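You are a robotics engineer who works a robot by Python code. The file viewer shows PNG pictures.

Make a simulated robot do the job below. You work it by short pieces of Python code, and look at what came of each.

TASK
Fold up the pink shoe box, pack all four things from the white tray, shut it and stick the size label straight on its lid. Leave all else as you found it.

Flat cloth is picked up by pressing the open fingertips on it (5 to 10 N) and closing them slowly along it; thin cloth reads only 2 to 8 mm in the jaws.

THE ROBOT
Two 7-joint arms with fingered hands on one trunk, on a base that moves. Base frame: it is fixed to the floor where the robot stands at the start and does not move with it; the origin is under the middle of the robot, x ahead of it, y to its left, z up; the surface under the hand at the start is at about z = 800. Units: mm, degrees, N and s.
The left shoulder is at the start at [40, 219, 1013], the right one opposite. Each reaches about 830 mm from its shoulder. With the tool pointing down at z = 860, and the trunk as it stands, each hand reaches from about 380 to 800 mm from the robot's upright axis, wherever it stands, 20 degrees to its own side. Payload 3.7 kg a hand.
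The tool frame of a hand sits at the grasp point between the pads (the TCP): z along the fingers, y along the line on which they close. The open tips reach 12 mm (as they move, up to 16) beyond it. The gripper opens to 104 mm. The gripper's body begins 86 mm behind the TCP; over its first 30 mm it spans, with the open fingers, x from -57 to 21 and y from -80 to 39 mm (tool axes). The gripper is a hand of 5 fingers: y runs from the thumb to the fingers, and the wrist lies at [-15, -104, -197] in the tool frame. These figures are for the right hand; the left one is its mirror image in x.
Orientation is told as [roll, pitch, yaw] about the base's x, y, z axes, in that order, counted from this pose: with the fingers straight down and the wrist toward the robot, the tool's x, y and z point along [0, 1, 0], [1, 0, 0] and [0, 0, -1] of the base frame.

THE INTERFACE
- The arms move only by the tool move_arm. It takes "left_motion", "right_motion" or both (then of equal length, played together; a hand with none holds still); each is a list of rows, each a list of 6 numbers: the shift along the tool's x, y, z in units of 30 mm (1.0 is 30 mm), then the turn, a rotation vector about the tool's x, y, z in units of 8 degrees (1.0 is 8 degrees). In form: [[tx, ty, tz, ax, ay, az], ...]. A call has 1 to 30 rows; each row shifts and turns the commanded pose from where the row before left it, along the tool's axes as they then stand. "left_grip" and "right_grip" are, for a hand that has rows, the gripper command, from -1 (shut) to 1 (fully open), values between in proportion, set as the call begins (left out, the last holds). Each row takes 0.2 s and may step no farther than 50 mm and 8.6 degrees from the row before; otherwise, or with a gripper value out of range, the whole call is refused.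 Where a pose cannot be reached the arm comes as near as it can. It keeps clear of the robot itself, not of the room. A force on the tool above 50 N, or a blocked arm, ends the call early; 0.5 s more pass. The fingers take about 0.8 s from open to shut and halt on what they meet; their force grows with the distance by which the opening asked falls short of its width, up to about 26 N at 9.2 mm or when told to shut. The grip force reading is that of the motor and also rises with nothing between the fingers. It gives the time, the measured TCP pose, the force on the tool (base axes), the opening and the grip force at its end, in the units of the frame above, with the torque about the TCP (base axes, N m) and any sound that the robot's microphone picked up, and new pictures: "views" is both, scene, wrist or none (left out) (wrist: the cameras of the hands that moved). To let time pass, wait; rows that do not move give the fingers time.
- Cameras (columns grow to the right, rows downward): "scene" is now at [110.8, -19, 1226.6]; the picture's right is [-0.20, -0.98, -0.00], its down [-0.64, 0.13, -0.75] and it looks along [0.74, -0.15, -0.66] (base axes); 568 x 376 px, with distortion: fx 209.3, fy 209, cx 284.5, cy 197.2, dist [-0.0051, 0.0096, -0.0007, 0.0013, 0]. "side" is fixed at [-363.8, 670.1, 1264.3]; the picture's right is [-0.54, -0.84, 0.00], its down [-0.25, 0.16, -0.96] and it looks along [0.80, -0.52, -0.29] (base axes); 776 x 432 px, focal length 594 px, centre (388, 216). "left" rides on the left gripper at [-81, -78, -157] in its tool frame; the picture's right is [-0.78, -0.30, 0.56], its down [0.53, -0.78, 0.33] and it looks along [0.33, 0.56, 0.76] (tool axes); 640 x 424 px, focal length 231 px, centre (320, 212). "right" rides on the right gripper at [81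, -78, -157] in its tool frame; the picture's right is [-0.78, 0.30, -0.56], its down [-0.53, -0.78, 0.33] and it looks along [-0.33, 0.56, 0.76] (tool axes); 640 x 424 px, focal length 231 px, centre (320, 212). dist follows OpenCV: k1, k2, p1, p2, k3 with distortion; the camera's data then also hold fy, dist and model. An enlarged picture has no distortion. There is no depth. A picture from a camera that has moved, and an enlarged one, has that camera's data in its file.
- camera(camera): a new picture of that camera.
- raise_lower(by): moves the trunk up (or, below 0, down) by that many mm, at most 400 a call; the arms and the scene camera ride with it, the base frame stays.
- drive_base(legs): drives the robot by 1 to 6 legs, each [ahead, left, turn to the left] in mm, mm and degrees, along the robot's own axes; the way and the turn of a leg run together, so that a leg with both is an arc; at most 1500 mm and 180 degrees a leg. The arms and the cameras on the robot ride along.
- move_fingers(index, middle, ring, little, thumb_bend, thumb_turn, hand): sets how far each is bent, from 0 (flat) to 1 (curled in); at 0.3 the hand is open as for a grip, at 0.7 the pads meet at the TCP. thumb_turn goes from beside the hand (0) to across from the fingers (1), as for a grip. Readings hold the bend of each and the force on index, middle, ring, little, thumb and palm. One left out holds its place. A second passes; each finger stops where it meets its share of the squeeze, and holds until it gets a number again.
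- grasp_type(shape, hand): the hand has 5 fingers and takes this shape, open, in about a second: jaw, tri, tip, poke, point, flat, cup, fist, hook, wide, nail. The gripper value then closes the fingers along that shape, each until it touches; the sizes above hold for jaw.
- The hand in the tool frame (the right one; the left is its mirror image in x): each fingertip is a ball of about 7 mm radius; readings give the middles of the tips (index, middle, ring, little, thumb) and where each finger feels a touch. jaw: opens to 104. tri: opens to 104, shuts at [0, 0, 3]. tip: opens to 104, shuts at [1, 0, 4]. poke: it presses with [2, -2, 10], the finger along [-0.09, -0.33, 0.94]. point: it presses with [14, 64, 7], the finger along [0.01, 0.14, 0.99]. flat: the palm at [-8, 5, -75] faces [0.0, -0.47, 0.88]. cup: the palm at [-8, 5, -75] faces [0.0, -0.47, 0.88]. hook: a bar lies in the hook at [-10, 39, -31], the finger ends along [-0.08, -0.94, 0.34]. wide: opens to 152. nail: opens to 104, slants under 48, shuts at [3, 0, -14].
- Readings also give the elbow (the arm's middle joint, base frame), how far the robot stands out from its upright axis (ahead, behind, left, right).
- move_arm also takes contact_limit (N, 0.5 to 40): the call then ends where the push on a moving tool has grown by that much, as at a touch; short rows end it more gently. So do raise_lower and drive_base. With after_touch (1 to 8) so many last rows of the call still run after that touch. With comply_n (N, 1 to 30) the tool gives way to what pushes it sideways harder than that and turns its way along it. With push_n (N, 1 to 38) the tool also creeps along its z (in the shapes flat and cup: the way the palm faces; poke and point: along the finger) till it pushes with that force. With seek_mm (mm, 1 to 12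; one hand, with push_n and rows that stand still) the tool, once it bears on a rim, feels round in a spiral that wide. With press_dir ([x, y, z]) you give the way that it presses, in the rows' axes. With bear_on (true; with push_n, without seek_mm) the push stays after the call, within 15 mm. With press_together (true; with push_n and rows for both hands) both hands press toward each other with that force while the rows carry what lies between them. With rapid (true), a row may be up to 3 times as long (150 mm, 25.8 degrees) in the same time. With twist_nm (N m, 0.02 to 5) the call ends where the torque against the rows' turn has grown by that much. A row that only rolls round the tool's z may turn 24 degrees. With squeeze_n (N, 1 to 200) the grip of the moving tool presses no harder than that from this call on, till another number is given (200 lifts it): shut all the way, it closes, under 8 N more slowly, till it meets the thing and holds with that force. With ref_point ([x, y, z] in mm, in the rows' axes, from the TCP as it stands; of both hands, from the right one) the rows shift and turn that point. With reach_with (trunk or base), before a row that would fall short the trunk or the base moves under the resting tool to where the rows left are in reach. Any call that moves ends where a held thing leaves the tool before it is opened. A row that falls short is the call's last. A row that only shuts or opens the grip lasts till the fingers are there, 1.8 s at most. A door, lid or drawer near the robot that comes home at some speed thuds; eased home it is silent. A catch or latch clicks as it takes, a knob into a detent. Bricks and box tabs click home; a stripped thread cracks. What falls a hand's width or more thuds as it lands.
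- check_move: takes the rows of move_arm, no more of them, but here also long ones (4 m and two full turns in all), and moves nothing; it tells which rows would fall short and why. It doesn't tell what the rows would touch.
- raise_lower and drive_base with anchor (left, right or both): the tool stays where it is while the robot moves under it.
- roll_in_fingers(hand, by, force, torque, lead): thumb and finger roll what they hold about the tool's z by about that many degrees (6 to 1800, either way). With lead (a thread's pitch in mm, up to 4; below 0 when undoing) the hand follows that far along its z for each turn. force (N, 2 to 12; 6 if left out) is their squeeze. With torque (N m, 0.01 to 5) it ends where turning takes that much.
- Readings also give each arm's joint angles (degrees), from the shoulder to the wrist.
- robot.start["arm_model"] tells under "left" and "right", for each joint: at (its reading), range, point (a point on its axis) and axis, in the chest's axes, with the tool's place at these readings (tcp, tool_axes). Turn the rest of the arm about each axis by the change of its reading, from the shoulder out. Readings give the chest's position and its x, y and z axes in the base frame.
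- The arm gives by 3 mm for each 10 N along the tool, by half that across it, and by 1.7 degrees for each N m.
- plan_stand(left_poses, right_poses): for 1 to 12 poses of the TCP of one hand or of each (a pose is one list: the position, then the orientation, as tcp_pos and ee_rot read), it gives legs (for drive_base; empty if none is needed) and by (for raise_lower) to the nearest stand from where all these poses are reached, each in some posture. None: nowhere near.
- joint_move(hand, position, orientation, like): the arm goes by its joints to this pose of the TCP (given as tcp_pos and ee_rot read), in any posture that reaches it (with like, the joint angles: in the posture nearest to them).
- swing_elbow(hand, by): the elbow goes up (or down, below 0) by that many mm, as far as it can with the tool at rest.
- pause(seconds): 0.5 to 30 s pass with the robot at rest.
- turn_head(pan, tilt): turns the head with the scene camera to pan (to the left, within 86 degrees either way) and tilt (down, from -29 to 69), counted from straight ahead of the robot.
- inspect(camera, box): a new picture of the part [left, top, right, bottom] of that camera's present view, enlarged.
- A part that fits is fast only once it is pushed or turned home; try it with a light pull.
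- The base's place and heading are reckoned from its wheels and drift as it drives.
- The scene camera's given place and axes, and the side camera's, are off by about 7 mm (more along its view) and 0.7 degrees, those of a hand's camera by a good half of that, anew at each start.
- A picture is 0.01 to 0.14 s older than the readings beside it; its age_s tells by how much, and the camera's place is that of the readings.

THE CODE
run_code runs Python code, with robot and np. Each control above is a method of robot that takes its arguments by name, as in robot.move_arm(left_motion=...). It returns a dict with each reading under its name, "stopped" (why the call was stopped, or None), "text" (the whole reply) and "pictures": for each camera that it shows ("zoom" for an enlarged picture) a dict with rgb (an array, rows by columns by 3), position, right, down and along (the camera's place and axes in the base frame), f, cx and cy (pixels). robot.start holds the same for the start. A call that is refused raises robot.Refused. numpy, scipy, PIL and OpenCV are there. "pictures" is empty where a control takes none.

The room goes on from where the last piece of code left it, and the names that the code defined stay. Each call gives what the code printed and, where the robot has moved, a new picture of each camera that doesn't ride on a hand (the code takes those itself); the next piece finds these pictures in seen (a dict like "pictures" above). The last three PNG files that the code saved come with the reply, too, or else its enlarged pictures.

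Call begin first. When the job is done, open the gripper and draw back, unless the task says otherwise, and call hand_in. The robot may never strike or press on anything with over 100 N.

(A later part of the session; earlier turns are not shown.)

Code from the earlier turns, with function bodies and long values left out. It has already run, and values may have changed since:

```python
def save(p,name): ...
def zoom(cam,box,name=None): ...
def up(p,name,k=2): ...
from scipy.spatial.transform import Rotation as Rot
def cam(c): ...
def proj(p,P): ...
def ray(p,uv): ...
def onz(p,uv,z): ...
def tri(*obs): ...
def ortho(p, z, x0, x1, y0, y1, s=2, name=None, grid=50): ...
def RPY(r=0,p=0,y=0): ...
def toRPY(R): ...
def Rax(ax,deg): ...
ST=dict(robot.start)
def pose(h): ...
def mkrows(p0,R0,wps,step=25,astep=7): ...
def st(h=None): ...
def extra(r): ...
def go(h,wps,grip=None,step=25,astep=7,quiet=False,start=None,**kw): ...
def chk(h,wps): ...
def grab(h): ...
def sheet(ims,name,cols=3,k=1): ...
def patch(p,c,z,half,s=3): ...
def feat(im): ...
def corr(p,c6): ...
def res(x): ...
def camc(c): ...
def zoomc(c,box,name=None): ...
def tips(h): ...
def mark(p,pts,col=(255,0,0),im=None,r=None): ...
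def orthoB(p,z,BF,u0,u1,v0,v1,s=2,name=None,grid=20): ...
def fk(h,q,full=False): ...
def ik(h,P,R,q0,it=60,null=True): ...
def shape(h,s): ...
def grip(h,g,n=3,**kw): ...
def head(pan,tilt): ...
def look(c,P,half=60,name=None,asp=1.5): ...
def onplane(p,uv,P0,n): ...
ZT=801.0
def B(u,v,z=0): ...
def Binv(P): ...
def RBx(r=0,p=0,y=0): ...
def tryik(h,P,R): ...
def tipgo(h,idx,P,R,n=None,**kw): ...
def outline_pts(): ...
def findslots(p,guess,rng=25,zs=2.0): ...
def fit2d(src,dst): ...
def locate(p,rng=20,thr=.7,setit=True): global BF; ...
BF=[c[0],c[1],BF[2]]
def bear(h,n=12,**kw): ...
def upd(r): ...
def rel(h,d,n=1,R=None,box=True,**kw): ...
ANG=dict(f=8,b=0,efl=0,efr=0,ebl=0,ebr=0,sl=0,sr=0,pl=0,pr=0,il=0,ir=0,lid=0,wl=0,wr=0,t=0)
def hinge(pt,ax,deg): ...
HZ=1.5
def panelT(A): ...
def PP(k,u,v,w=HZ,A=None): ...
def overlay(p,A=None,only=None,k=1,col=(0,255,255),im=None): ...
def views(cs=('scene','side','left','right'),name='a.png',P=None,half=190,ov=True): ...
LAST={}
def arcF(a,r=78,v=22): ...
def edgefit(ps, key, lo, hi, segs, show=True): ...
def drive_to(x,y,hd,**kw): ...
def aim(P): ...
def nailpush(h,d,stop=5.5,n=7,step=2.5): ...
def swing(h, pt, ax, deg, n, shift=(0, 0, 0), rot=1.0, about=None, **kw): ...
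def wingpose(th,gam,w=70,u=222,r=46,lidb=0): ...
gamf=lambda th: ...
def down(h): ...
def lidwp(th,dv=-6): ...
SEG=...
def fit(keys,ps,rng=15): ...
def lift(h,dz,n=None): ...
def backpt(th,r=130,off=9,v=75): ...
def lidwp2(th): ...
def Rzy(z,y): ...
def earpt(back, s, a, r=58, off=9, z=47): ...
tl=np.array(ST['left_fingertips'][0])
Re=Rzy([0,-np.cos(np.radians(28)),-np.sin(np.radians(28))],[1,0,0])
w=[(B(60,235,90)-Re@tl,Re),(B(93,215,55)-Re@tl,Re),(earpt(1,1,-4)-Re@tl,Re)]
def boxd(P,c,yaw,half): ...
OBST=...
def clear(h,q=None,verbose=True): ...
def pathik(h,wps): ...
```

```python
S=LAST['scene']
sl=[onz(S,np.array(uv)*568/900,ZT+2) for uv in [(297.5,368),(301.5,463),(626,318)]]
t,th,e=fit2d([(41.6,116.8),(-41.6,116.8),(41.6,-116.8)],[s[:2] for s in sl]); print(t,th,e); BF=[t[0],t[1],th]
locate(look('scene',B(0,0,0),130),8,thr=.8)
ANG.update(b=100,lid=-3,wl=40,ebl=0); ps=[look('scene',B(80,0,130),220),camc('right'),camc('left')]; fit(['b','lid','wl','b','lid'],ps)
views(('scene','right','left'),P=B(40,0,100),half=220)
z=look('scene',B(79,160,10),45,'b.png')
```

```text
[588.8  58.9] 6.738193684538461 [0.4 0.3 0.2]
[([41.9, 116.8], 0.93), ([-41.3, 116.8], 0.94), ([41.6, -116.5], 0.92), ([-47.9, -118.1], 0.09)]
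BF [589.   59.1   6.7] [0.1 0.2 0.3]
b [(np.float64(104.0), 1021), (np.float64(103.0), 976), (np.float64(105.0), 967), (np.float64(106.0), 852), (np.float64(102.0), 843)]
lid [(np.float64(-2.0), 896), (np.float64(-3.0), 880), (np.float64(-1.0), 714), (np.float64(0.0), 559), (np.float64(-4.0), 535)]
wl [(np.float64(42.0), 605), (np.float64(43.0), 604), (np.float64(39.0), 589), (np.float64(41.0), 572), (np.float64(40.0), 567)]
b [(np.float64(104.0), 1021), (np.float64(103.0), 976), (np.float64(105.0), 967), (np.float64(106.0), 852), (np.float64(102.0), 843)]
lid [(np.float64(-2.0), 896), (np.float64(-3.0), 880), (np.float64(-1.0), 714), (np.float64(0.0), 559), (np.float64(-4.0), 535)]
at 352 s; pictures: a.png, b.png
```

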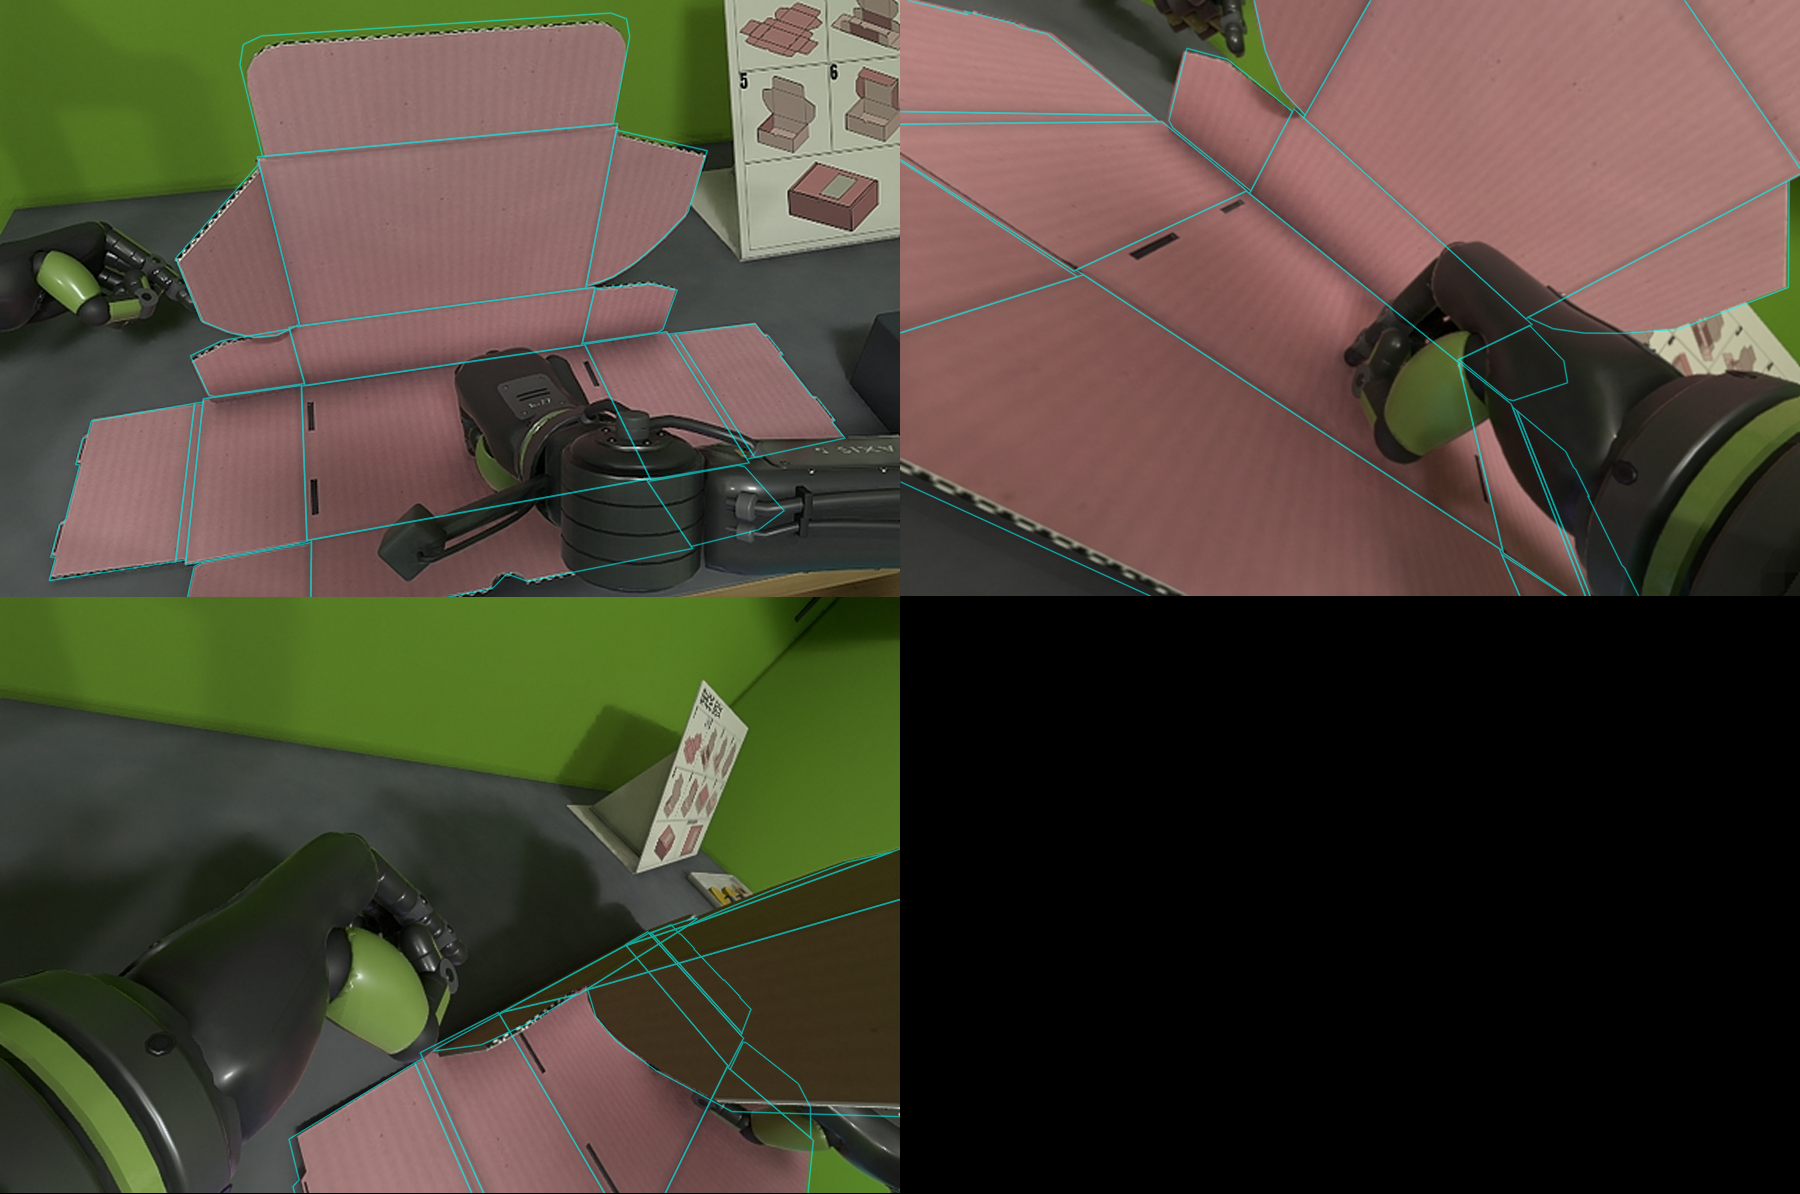

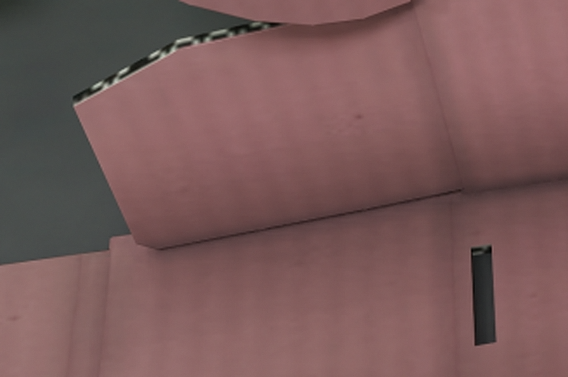

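```python
ANG.update(b=104,lid=-2,wl=42,ebl=4)
def plan_clear(h,wps,show=False):
    p,R=pose(h); q=np.array(ST[h+'_joint angles'],float); worst=(999,); me=0
    for w in wps:
        P1,R1=np.array(w[0],float),w[1]; rv=Rot.from_matrix(R.T@R1).as_rotvec(); n=max(1,int(np.linalg.norm(P1-p)/30),int(np.degrees(np.linalg.norm(rv))/10))
        for i in range(1,n+1):
            q,e,ea=ik(h,p+(P1-p)*i/n,R@Rot.from_rotvec(rv*i/n).as_matrix(),q,8,null=False); c=clear(h,q,False); me=max(me,e)
            if c[0]<worst[0]: worst=c
        p,R=P1,R1
    if show: print('plan',worst,'reach err',round(me,1),q.round())
    return worst,me
def sgo(h,wps,margin=8,**kw):
    if isinstance(wps,tuple): wps=[wps]
    c,me=plan_clear(h,wps); c0=clear(h,None,False)
    if c[0]<min(margin,c0[0]-2): raise RuntimeError(f'too close {c} reach {me}')
    if me>5: print('   reach warning',round(me))
    kw.setdefault('quiet',True); r=go(h,wps,**kw); c=clear(h,None,False)
    if c[0]<15: print('   near',c)
    return r
Rp=RBx(0,-45,-35)
sgo('left',[(B(20,230,110),Re),(B(-90,200,170),RBx(0,-45,-50)),(backpt(122)-Rp@tl,Rp)])
sgo('left',[(backpt(t)-Rp@tl,Rp,1) for t in np.linspace(122,69,15)[1:]],contact_limit=5); print(ST['left_finger forces'])
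sgo('left',[(backpt(t)-Rp@tl,Rp,1) for t in np.linspace(69,108,12)[1:]])
ANG.update(b=85,lid=-3); ps=[look('scene',B(80,0,130),220),camc('right'),camc('left')]; fit(['b','lid','b','lid'],ps)
views(('scene','right'),P=B(80,0,130),half=220)
```

```text
[0.1, 0.1, 0.1, 0.5, 0.0, 0.0]
b [(np.float64(85.0), 956), (np.float64(83.0), 951), (np.float64(82.0), 951), (np.float64(84.0), 943), (np.float64(86.0), 930)]
lid [(np.float64(-7.0), 2002), (np.float64(-6.0), 1845), (np.float64(-8.0), 1571), (np.float64(-5.0), 1231), (np.float64(-9.0), 1176)]
b [(np.float64(85.0), 956), (np.float64(83.0), 951), (np.float64(82.0), 951), (np.float64(84.0), 943), (np.float64(86.0), 930)]
lid [(np.float64(-7.0), 2002), (np.float64(-6.0), 1845), (np.float64(-8.0), 1571), (np.float64(-5.0), 1231), (np.float64(-9.0), 1176)]
at 365 s; pictures: scene, side, a.png
```

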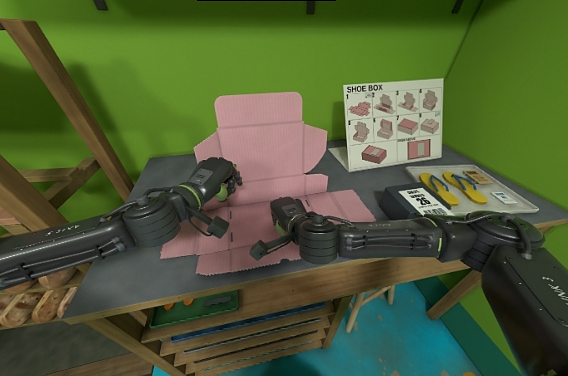

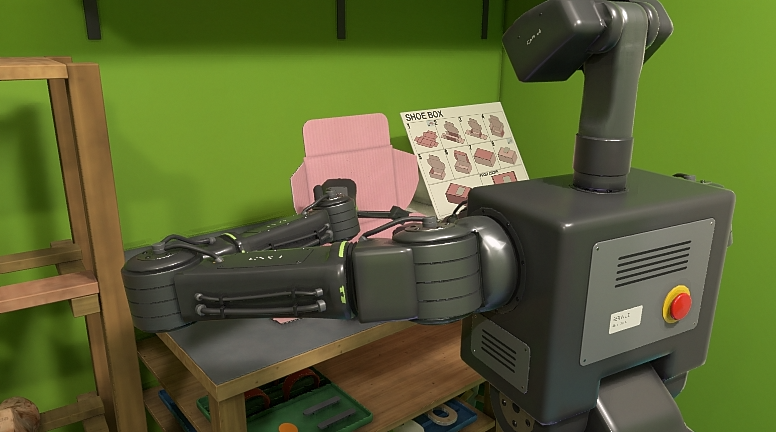

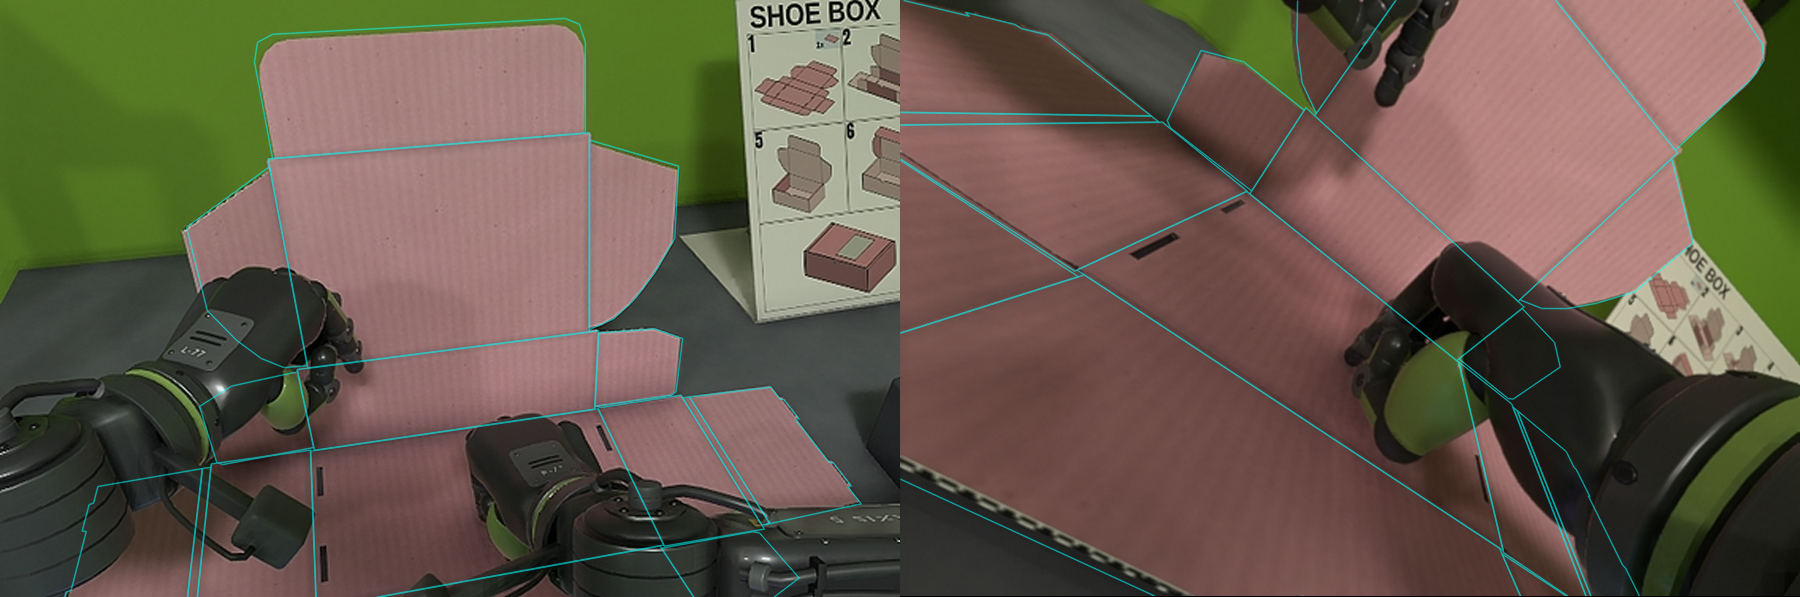

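```python
ANG.update(b=84,lid=-6,ebl=0)
Re=Rzy([0,-np.cos(np.radians(34)),-np.sin(np.radians(34))],[1,0,0])
def earpt(back,s,a,r=60,off=9,h=32):
    k='e'+('b' if back else 'f')+('l' if s>0 else 'r'); A=dict(ANG); A[k]=a
    return PP(k,(79+h)*(1 if back else -1),s*(120+r),HZ-off,A)
sgo('left',[(B(-60,170,170),RBx(0,-45,-50)),(B(0,215,95),Re),(B(60,216,55)-Re@tl,Re),(B(95,210,40)-Re@tl,Re)],margin=5)
sgo('left',(earpt(1,1,-3)-Re@tl,Re,8),contact_limit=3)
print(Binv(tips('left'))[0])
for a0,a1 in((-3,25),(25,55)):
    r=sgo('left',[(earpt(1,1,a)-Re@tl,Re,1) for a in np.linspace(a0,a1,7)[1:]],contact_limit=4); print(Binv(tips('left'))[0],ST['left_finger forces'],ST['left_force'])
    if r['stopped']: break
ANG['ebl']=a1
views(('scene','left','right'),P=B(40,100,50),half=150)
```

```text
[ 91.3 178.9  32.7]
[ 62.2 177.1  35.4] [1.1, 0.0, 0.0, 0.1, 0.0, 0.0] [0.1, 1.0, -0.8]
[ 33.2 165.2  38.6] [1.5, 0.1, 0.0, 0.1, 0.1, 0.0] [0.9, -0.2, 0.4]
at 375 s; pictures: scene, side, a.png
```

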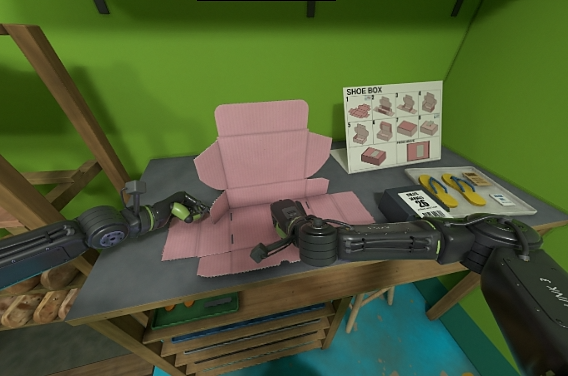

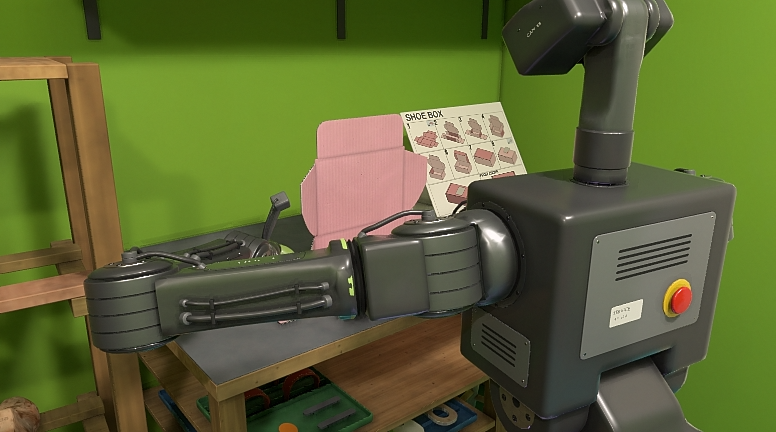

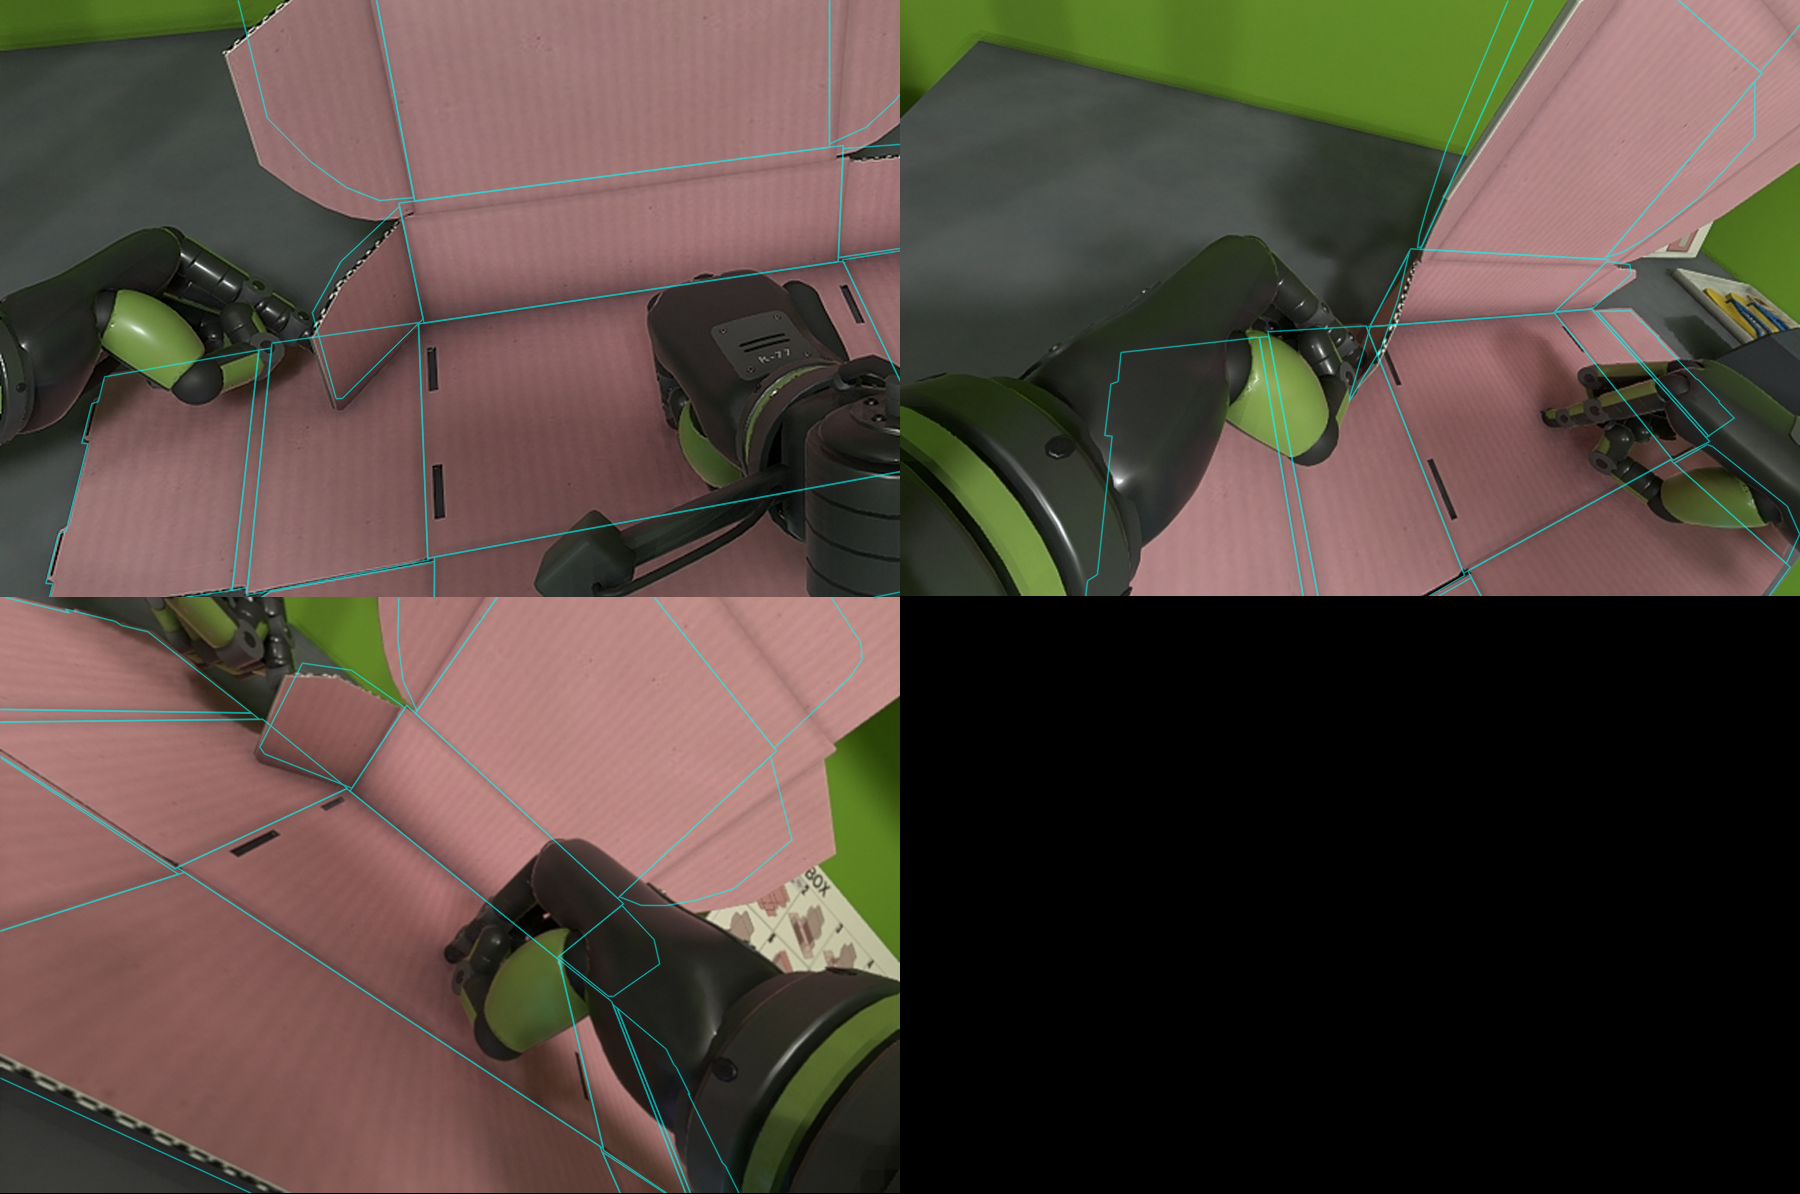

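```python
for s,n in((1,'l'),(-1,'r')):
    SEG['eb'+n]=[('eb'+n,((139,195*s),(87,195*s))),('eb'+n,((155,122*s),(152,169*s))),('eb'+n,((152,169*s),(139,195*s))),('eb'+n,((82,130*s),(82,190*s)))]
    SEG['ef'+n]=[('ef'+n,((-139,195*s),(-87,195*s))),('ef'+n,((-155,122*s),(-152,169*s))),('ef'+n,((-152,169*s),(-139,195*s))),('ef'+n,((-82,130*s),(-82,190*s)))]
_ef=edgefit
def fit(keys,ps,rng=15):
    import io,contextlib
    for k in keys:
        with contextlib.redirect_stdout(io.StringIO()): ANG[k]=float(_ef(ps,k,ANG[k]-rng,ANG[k]+rng+1,SEG[k]))
    print({k:ANG[k] for k in keys})
ANG['b']=87
for a0,a1 in((55,90),(90,127)):
    r=sgo('left',[(earpt(1,1,a)-Re@tl,Re,1) for a in np.linspace(a0,a1,8)[1:]],contact_limit=4); print(Binv(tips('left'))[0],ST['left_finger forces'],ST['left_force'])
    if r['stopped']: break
ANG['ebl']=a1; fit(['lid','ebl'],[look('scene',B(40,80,50),130),camc('right')])
if not r['stopped']:
    sgo('left',[(earpt(1,1,a)-Re@tl,Re,1) for a in np.linspace(127,70,9)[1:]])
    rel('left',[-20,30,20],3,quiet=True)
    ANG['ebl']=90; fit(['ebl','b','lid','ebl'],[look('scene',B(40,50,100),190),camc('right'),camc('left')])
views(('scene','left','right'),P=B(40,100,50),half=150)
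```

```text
[ 14.5 130.1  39.6] [0.7, 0.1, 0.0, 0.1, 0.1, 0.0] [0.6, -0.4, 0.3]
[21.1 92.5 35.8] [0.8, 0.1, 0.1, 0.0, 0.1, 0.0] [-0.7, 0.8, 1.2]
{'lid': 4.0, 'ebl': 120.0}
{'ebl': 81.0, 'b': 90.0, 'lid': -3.0}
at 383 s; pictures: scene, side, a.png
```

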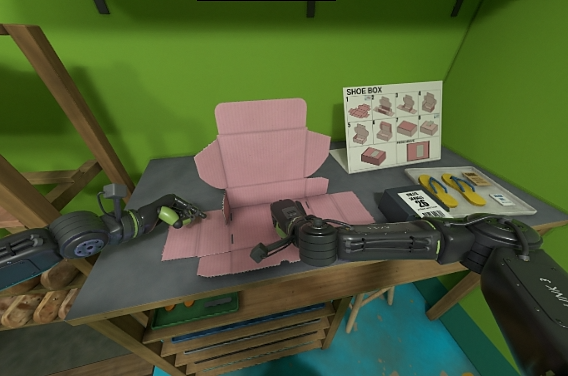

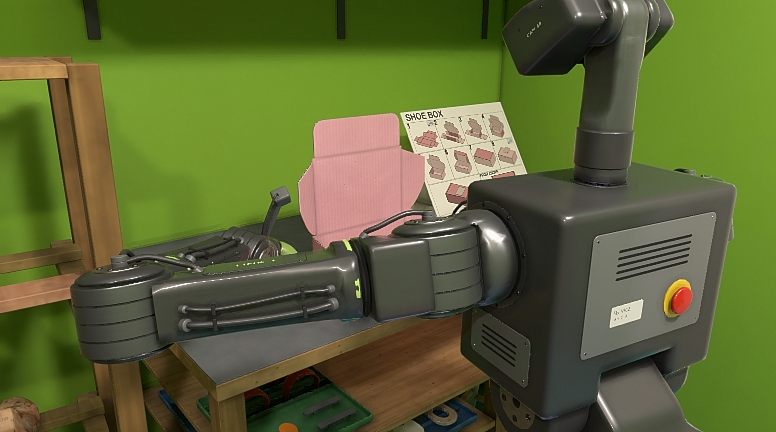

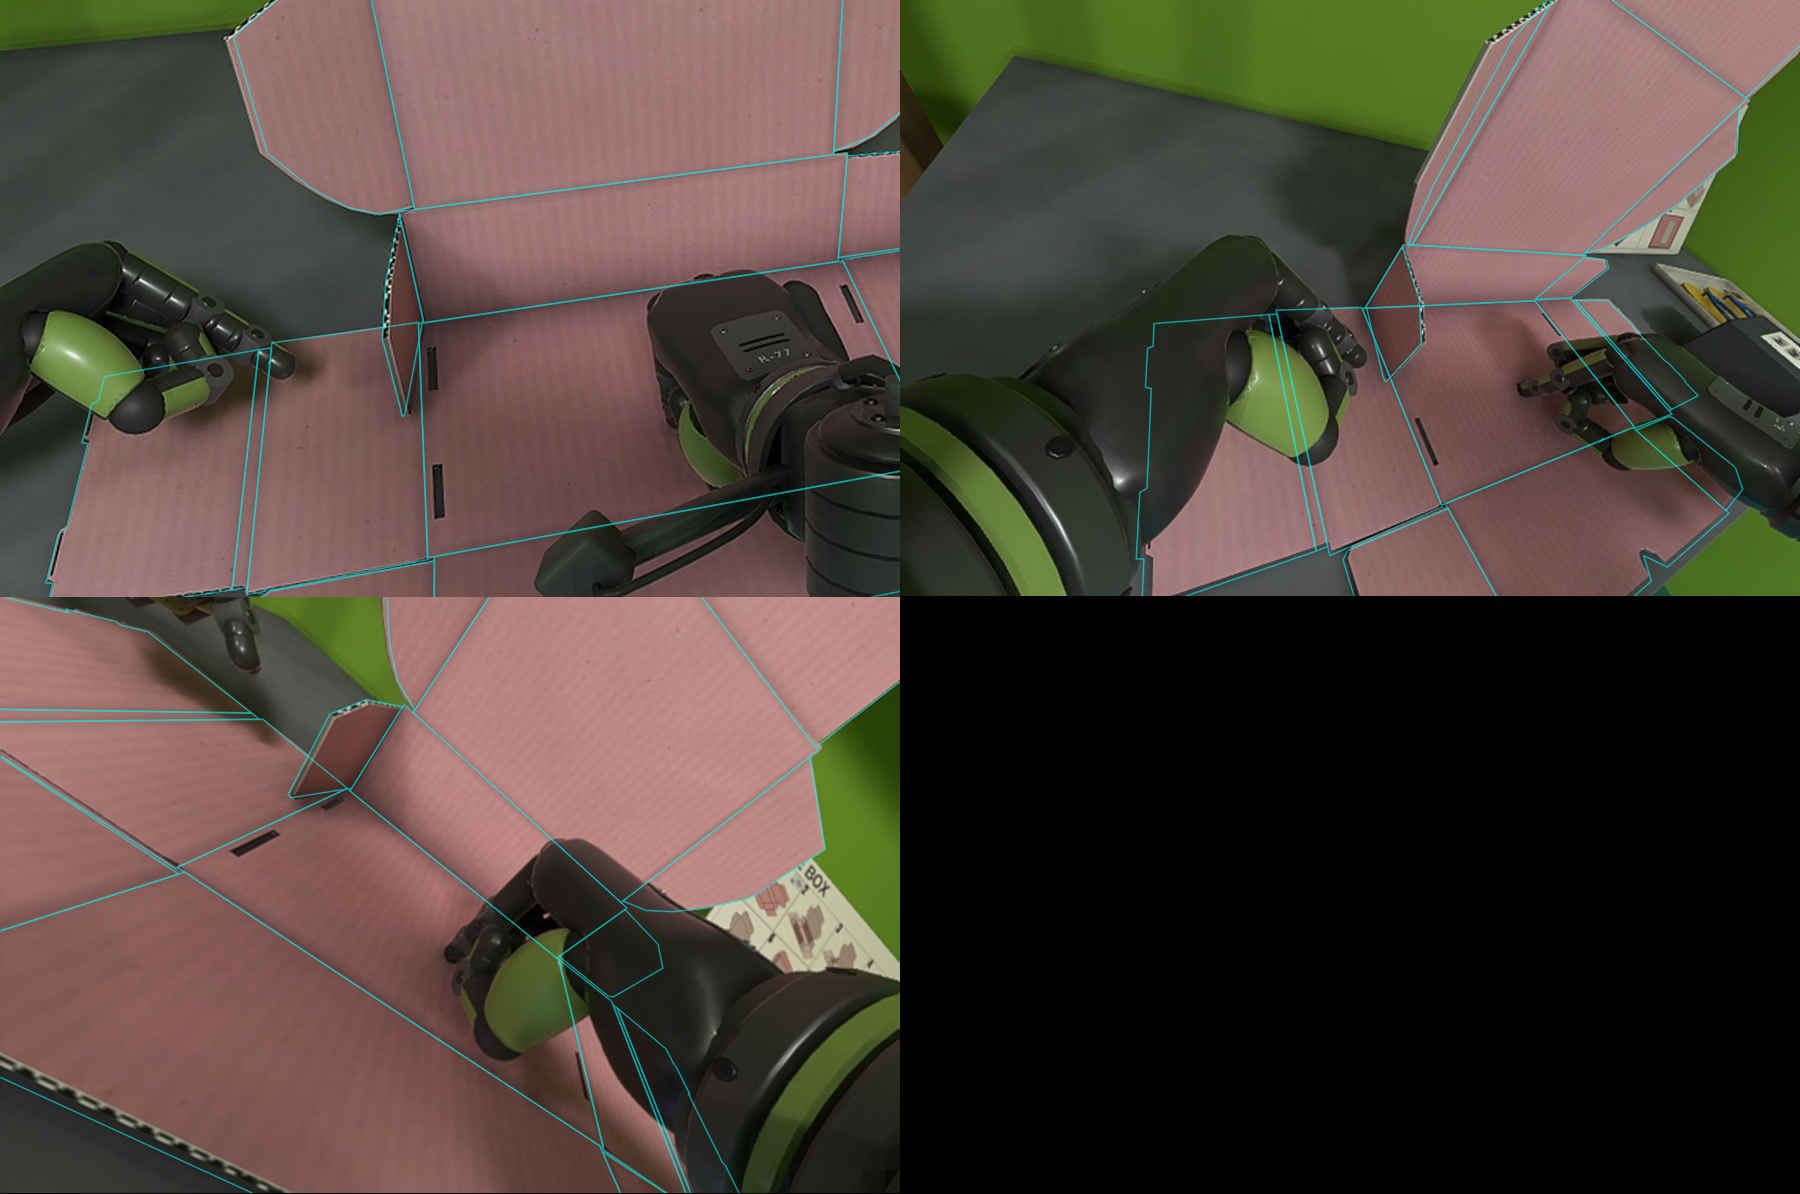

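```python
sgo('left',(earpt(1,1,72)-Re@tl,Re))
r=sgo('left',[(earpt(1,1,a)-Re@tl,Re,1) for a in np.linspace(72,140,14)[1:]],contact_limit=4); print(Binv(tips('left'))[0],ST['left_finger forces'],ST['left_force'])
ANG['ebl']=135; fit(['ebl'],[look('scene',B(40,80,50),130),camc('right')])
sgo('left',[(earpt(1,1,a)-Re@tl,Re,1) for a in np.linspace(140,75,9)[1:]])
rel('left',[-40,30,30],3,quiet=True)
ANG['ebl']=92; fit(['ebl','b','lid','ebl'],[look('scene',B(40,50,100),190),camc('right'),camc('left')])
views(('scene','left'),P=B(40,100,50),half=150)
```

```text
[26.  82.5 38.2] [0.4, 1.7, 0.0, 0.0, 0.1, 0.0] [-0.4, 2.4, 0.7]
{'ebl': 126.0}
{'ebl': 94.0, 'b': 87.0, 'lid': -3.0}
at 390 s; pictures: scene, side, a.png
```

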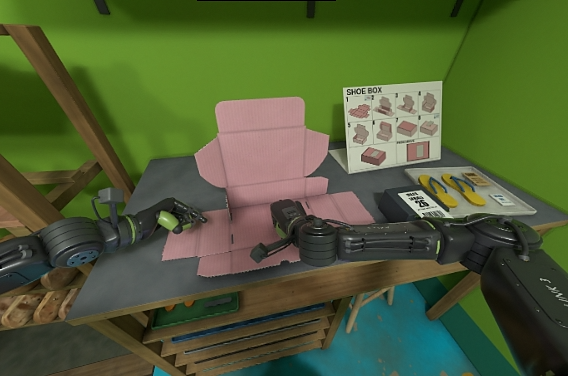

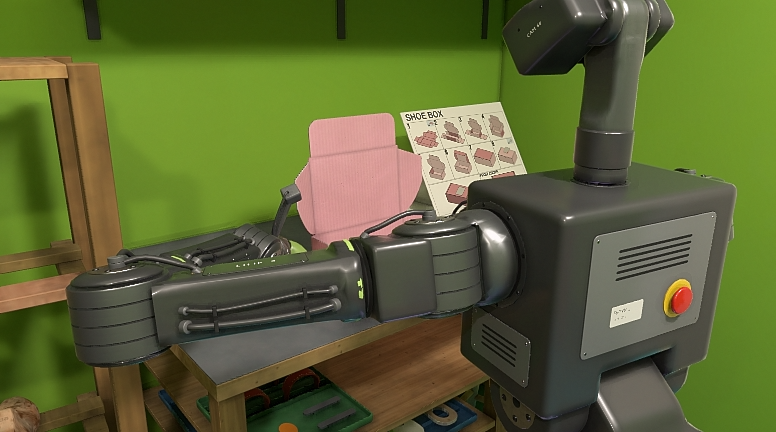

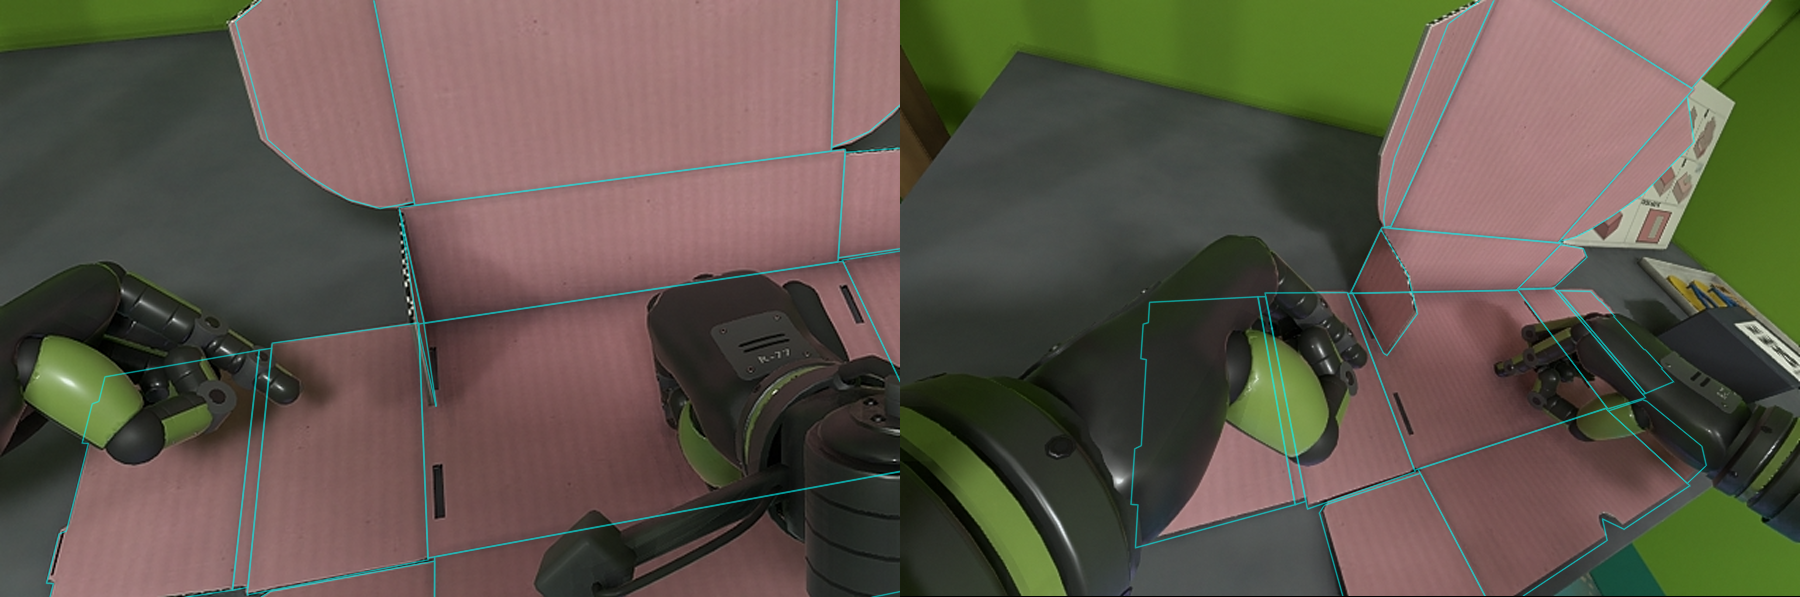

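```python
ANG.update(ebl=93,b=87,lid=-3,wl=38)
sgo('left',[(B(-110,210,170),RBx(0,-30,-55))])
lift('right',70)
sgo('right',(B(-130,-200,200),RBx(0,-15,10)))
drive_to(75,50,9)
aim(B(0,-100,20)); st(); clear('left');clear('right')
locate(look('scene',B(0,0,0),130),25)
Zs=look('scene',[580,-340,840],90); Rc=camc('right')
sheet([Zs,Rc],'a.png',2,1.6)
```

```text
R [562.5  50.2 817.7] [ -0.1 -23.9  14.7] F [-0.7  0.5 -0.2] op 0.0 ff [0.  0.1 0.  0.  0.1 0. ] J [ 77  29 -90 120  18 -74  80]
   err [-1.2 -1.4 13.1] 1.3
base [75.0, 53.8, 9.0] out [473.0, 418.0, 604.0, 578.0]
L [409.8 315.  969.3] [ -0.4 -30.  -34.4] F [-0.4  0.1 -0.1] op 0.0 ff [0.  0.1 0.  0.1 0.1 0. ] J [ 92  95 -74 138 102 -36   2]
R [ 531.8  -77.9 1000.6] [  0.1 -15.3  30.4] F [ 0.  -0.2  0. ] op 0.0 ff [0.  0.  0.1 0.  0.  0.1] J [ 99  69 -67 129  79 -73  43]
left clear [(207, 'wrist', 'table'), (235, 'wrist', 'rack'), (255, 'fore', 'table')] elbow [  20.  589. 1021.]
right clear [(194, 'upper', 'disp'), (201, 'fore', 'disp'), (225, 'upper', 'table')] elbow [ 318. -422. 1046.]
[([41.9, 117.1], 0.88), ([-41.6, 117.5], 0.93), ([41.9, -115.5], 0.94), ([-41.6, -115.5], 0.94)]
BF [589.   60.    6.7] [0.6 0.3 0.5 0.4]
at 401 s; pictures: scene, side
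```

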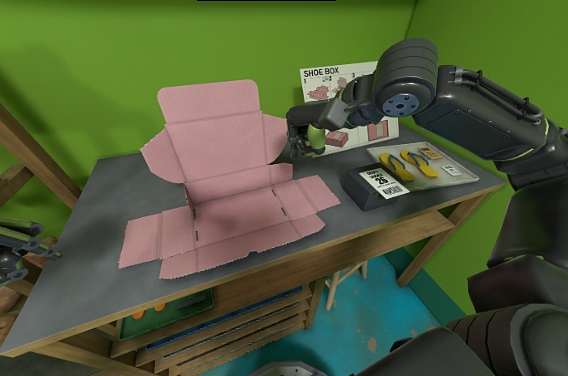

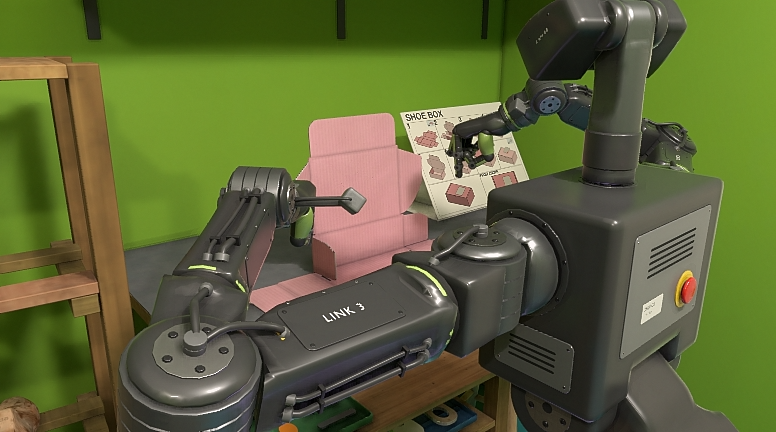

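View /workdir/runs/start0/a.png

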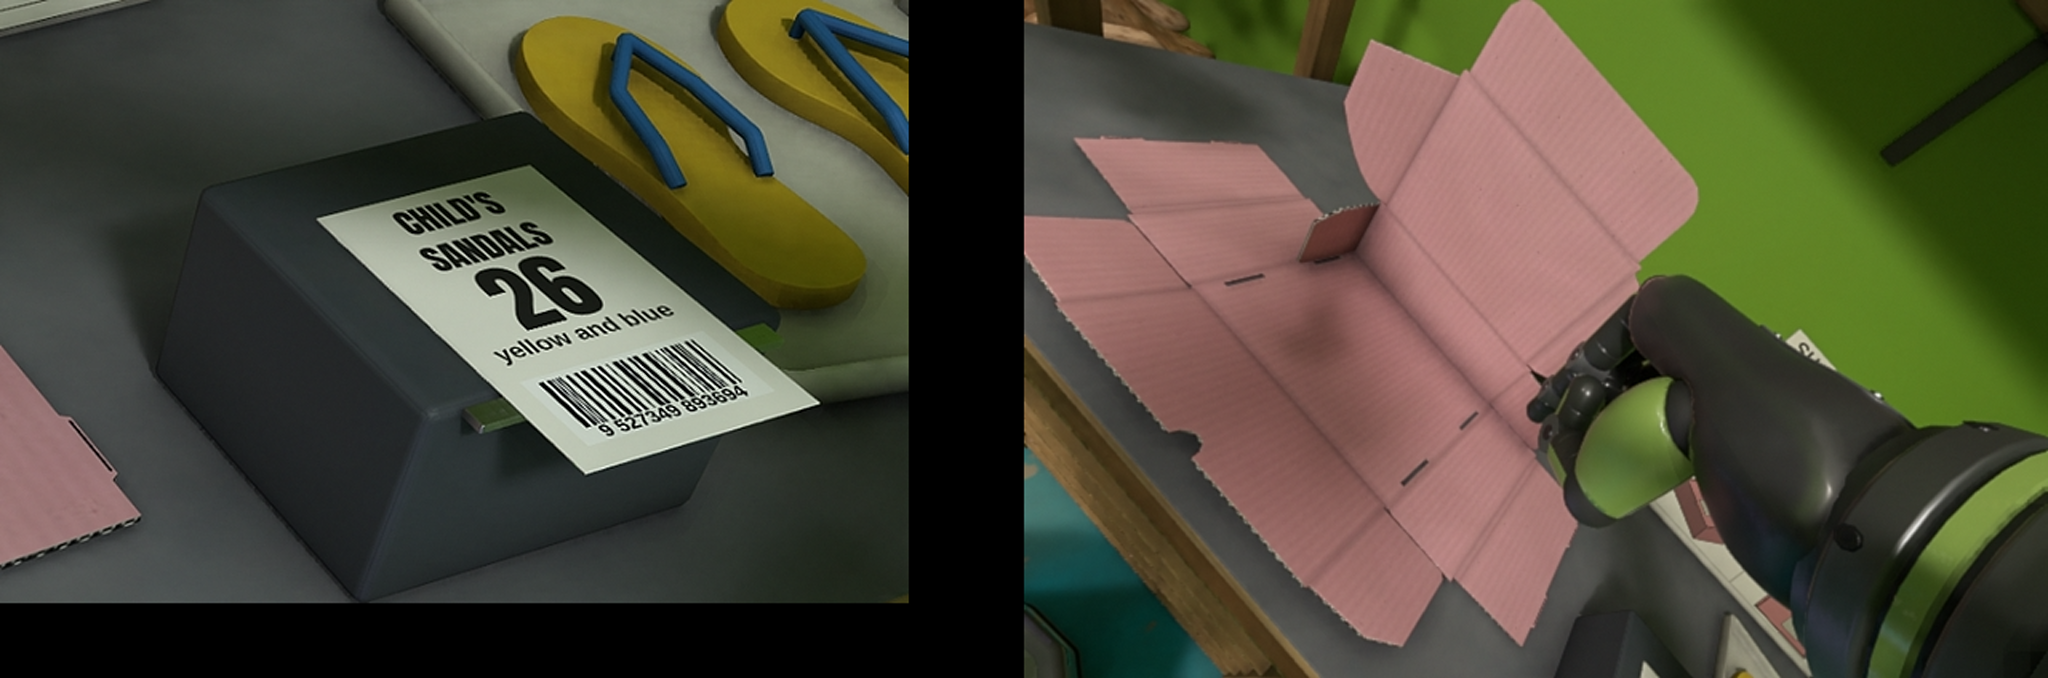

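```python
k=1.6
bot=[onz(Zs,np.array(uv)/k,ZT) for uv in[(157,372),(360,601),(690,503)]]; print(bot,[Binv(b) for b in bot])
for b,uv in zip(bot[:2],[(203,189),(428,412)]):
    zs=np.arange(820,920,.5); d=[np.linalg.norm(onz(Zs,np.array(uv)/k,z)[:2]-b[:2]) for z in zs]; print(zs[np.argmin(d)],min(d))
for uv in [(317,218),(529,165),(820,404),(586,474)]: print(onz(Zs,np.array(uv)/k,872))
```

```text
[array([ 611.7, -266. ,  801. ]), array([ 505.8, -277.4,  801. ]), array([ 517.1, -394.2,  801. ])] [array([ -15.3, -326.4,    0. ]), array([-121.9, -325.5,    0. ]), array([-124.2, -442.7,    0. ])]
872.5 0.34297011788857346
873.0 1.0646565922230808
[ 591.3 -292.   872. ]
[ 599.5 -367.7  872. ]
[ 484.6 -379.7  872. ]
[ 476.4 -303.8  872. ]
at 401 s; pictures: none, as the robot has not moved
```

```python
c=B(-82,-384); OBST['disp']=([c[0],c[1],837],6.5,[68,60,37])
def hold(h,u,v,R,n=20,zc=110):
    if ST[h+'_shape']!='poke': shape(h,'poke')
    t=np.array(ST[h+'_fingertips'][0])
    sgo(h,[(B(u,v,zc)-R@t,R),(B(u,v,22)-R@t,R)])
    go(h,(B(u,v,2)-R@t,R,10),contact_limit=4,quiet=True)
    bear(h,n,press_dir=down(h)); print(Binv(tips(h))[0])
sgo('right',(B(-170,-110,150),RBx(0,-15,20)))
shape('right','nail'); grip('right',-.12)
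sgo('left',(B(-40,70,170),RBx(0,-5,-50)))
hold('left',20,40,RBx(0,-3,-50))
Rf=RBx(0,-14,22); tr=np.array(ST['right_fingertips'][4]); print(tr)
sgo('right',[(B(-178,-75,70)-Rf@tr,Rf),(B(-178,-75,14)-Rf@tr,Rf)])
print(Binv(tips('right')))
fit(['f'],[look('scene',B(-100,50,20),130),camc('left'),camc('right')],8)
views(('scene','right'),P=B(-60,0,50),half=150)
```

```text
reach warning 56
  >> right hand out of reach, approached as far as the arm can: row 4 (row 4: joint 4 at its end (1 is at the shoulder); short by 19.0 mm and 1.0 degrees)
R [468.6 -72.7 969. ] [  0.2 -15.   27.9] F [-0.3  0.3  1.3] op 0.0 ff [0.1 0.  0.  0.  0.  0. ] J [ 99  72 -66 144  76 -76  56]
   err [-35.6   3.7 -18. ] 1.3
L [601.9 105.1 829.3] [  0.1  -2.8 -43.5] F [ 0.1  0.1 -0.1] op 0.0 ff [0.  0.  0.  0.1 0.1 0.1] J [ 87  24 -86  90  76 -54  17]
   err [ 3.6 -1.4 -3.5] 0.3
  >> stopped in row 9 (left hand): the force on the tool changed by as much as was asked; the commanded pose now lies on the row's line, as far along as the tool got
L [606.  105.  813.7] [ -0.4  -3.  -43.1] F [ 1.2 -0.3  1.2] op 0.0 ff [1.1 0.  0.  0.  0.1 0. ] J [ 85  24 -86  90  75 -53  17]
   err [-0.5 -1.3 -7.9] 0.5
L [606.6 103.4 813. ] [ -0.1  -4.  -43. ] F [ 4.   0.8 16.6] op 0.0 ff [16.9  0.   0.   0.   0.   0. ] J [ 85  24 -86  90  74 -52  17]
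[18.3 39.5 10.4]
[  0.1 -30.5 -14.7]
   reach warning 57
  >> right hand out of reach, approached as far as the arm can: row 1 (row 1: joint 4 at its end (1 is at the shoulder); short by 23.0 mm and 0.0 degrees)
R [470.7 -71.3 968.9] [  0.2 -15.   27.9] F [-0.2 -0.3 -0.2] op 45.8 ff [0.1 0.  0.1 0.  0.  0. ] J [ 97  71 -65 144  74 -77  57]
   err [ -20.6   51.9 -160.8] 1.2
[[-109.  -106.1  188. ]
 [-144.6 -130.2  211.5]
 [-144.6 -148.2  218.7]
 [-141.5 -159.8  225.2]
 [-163.8 -128.7  174.2]]
{'f': 14.0}
at 415 s; pictures: scene, side, a.png
```

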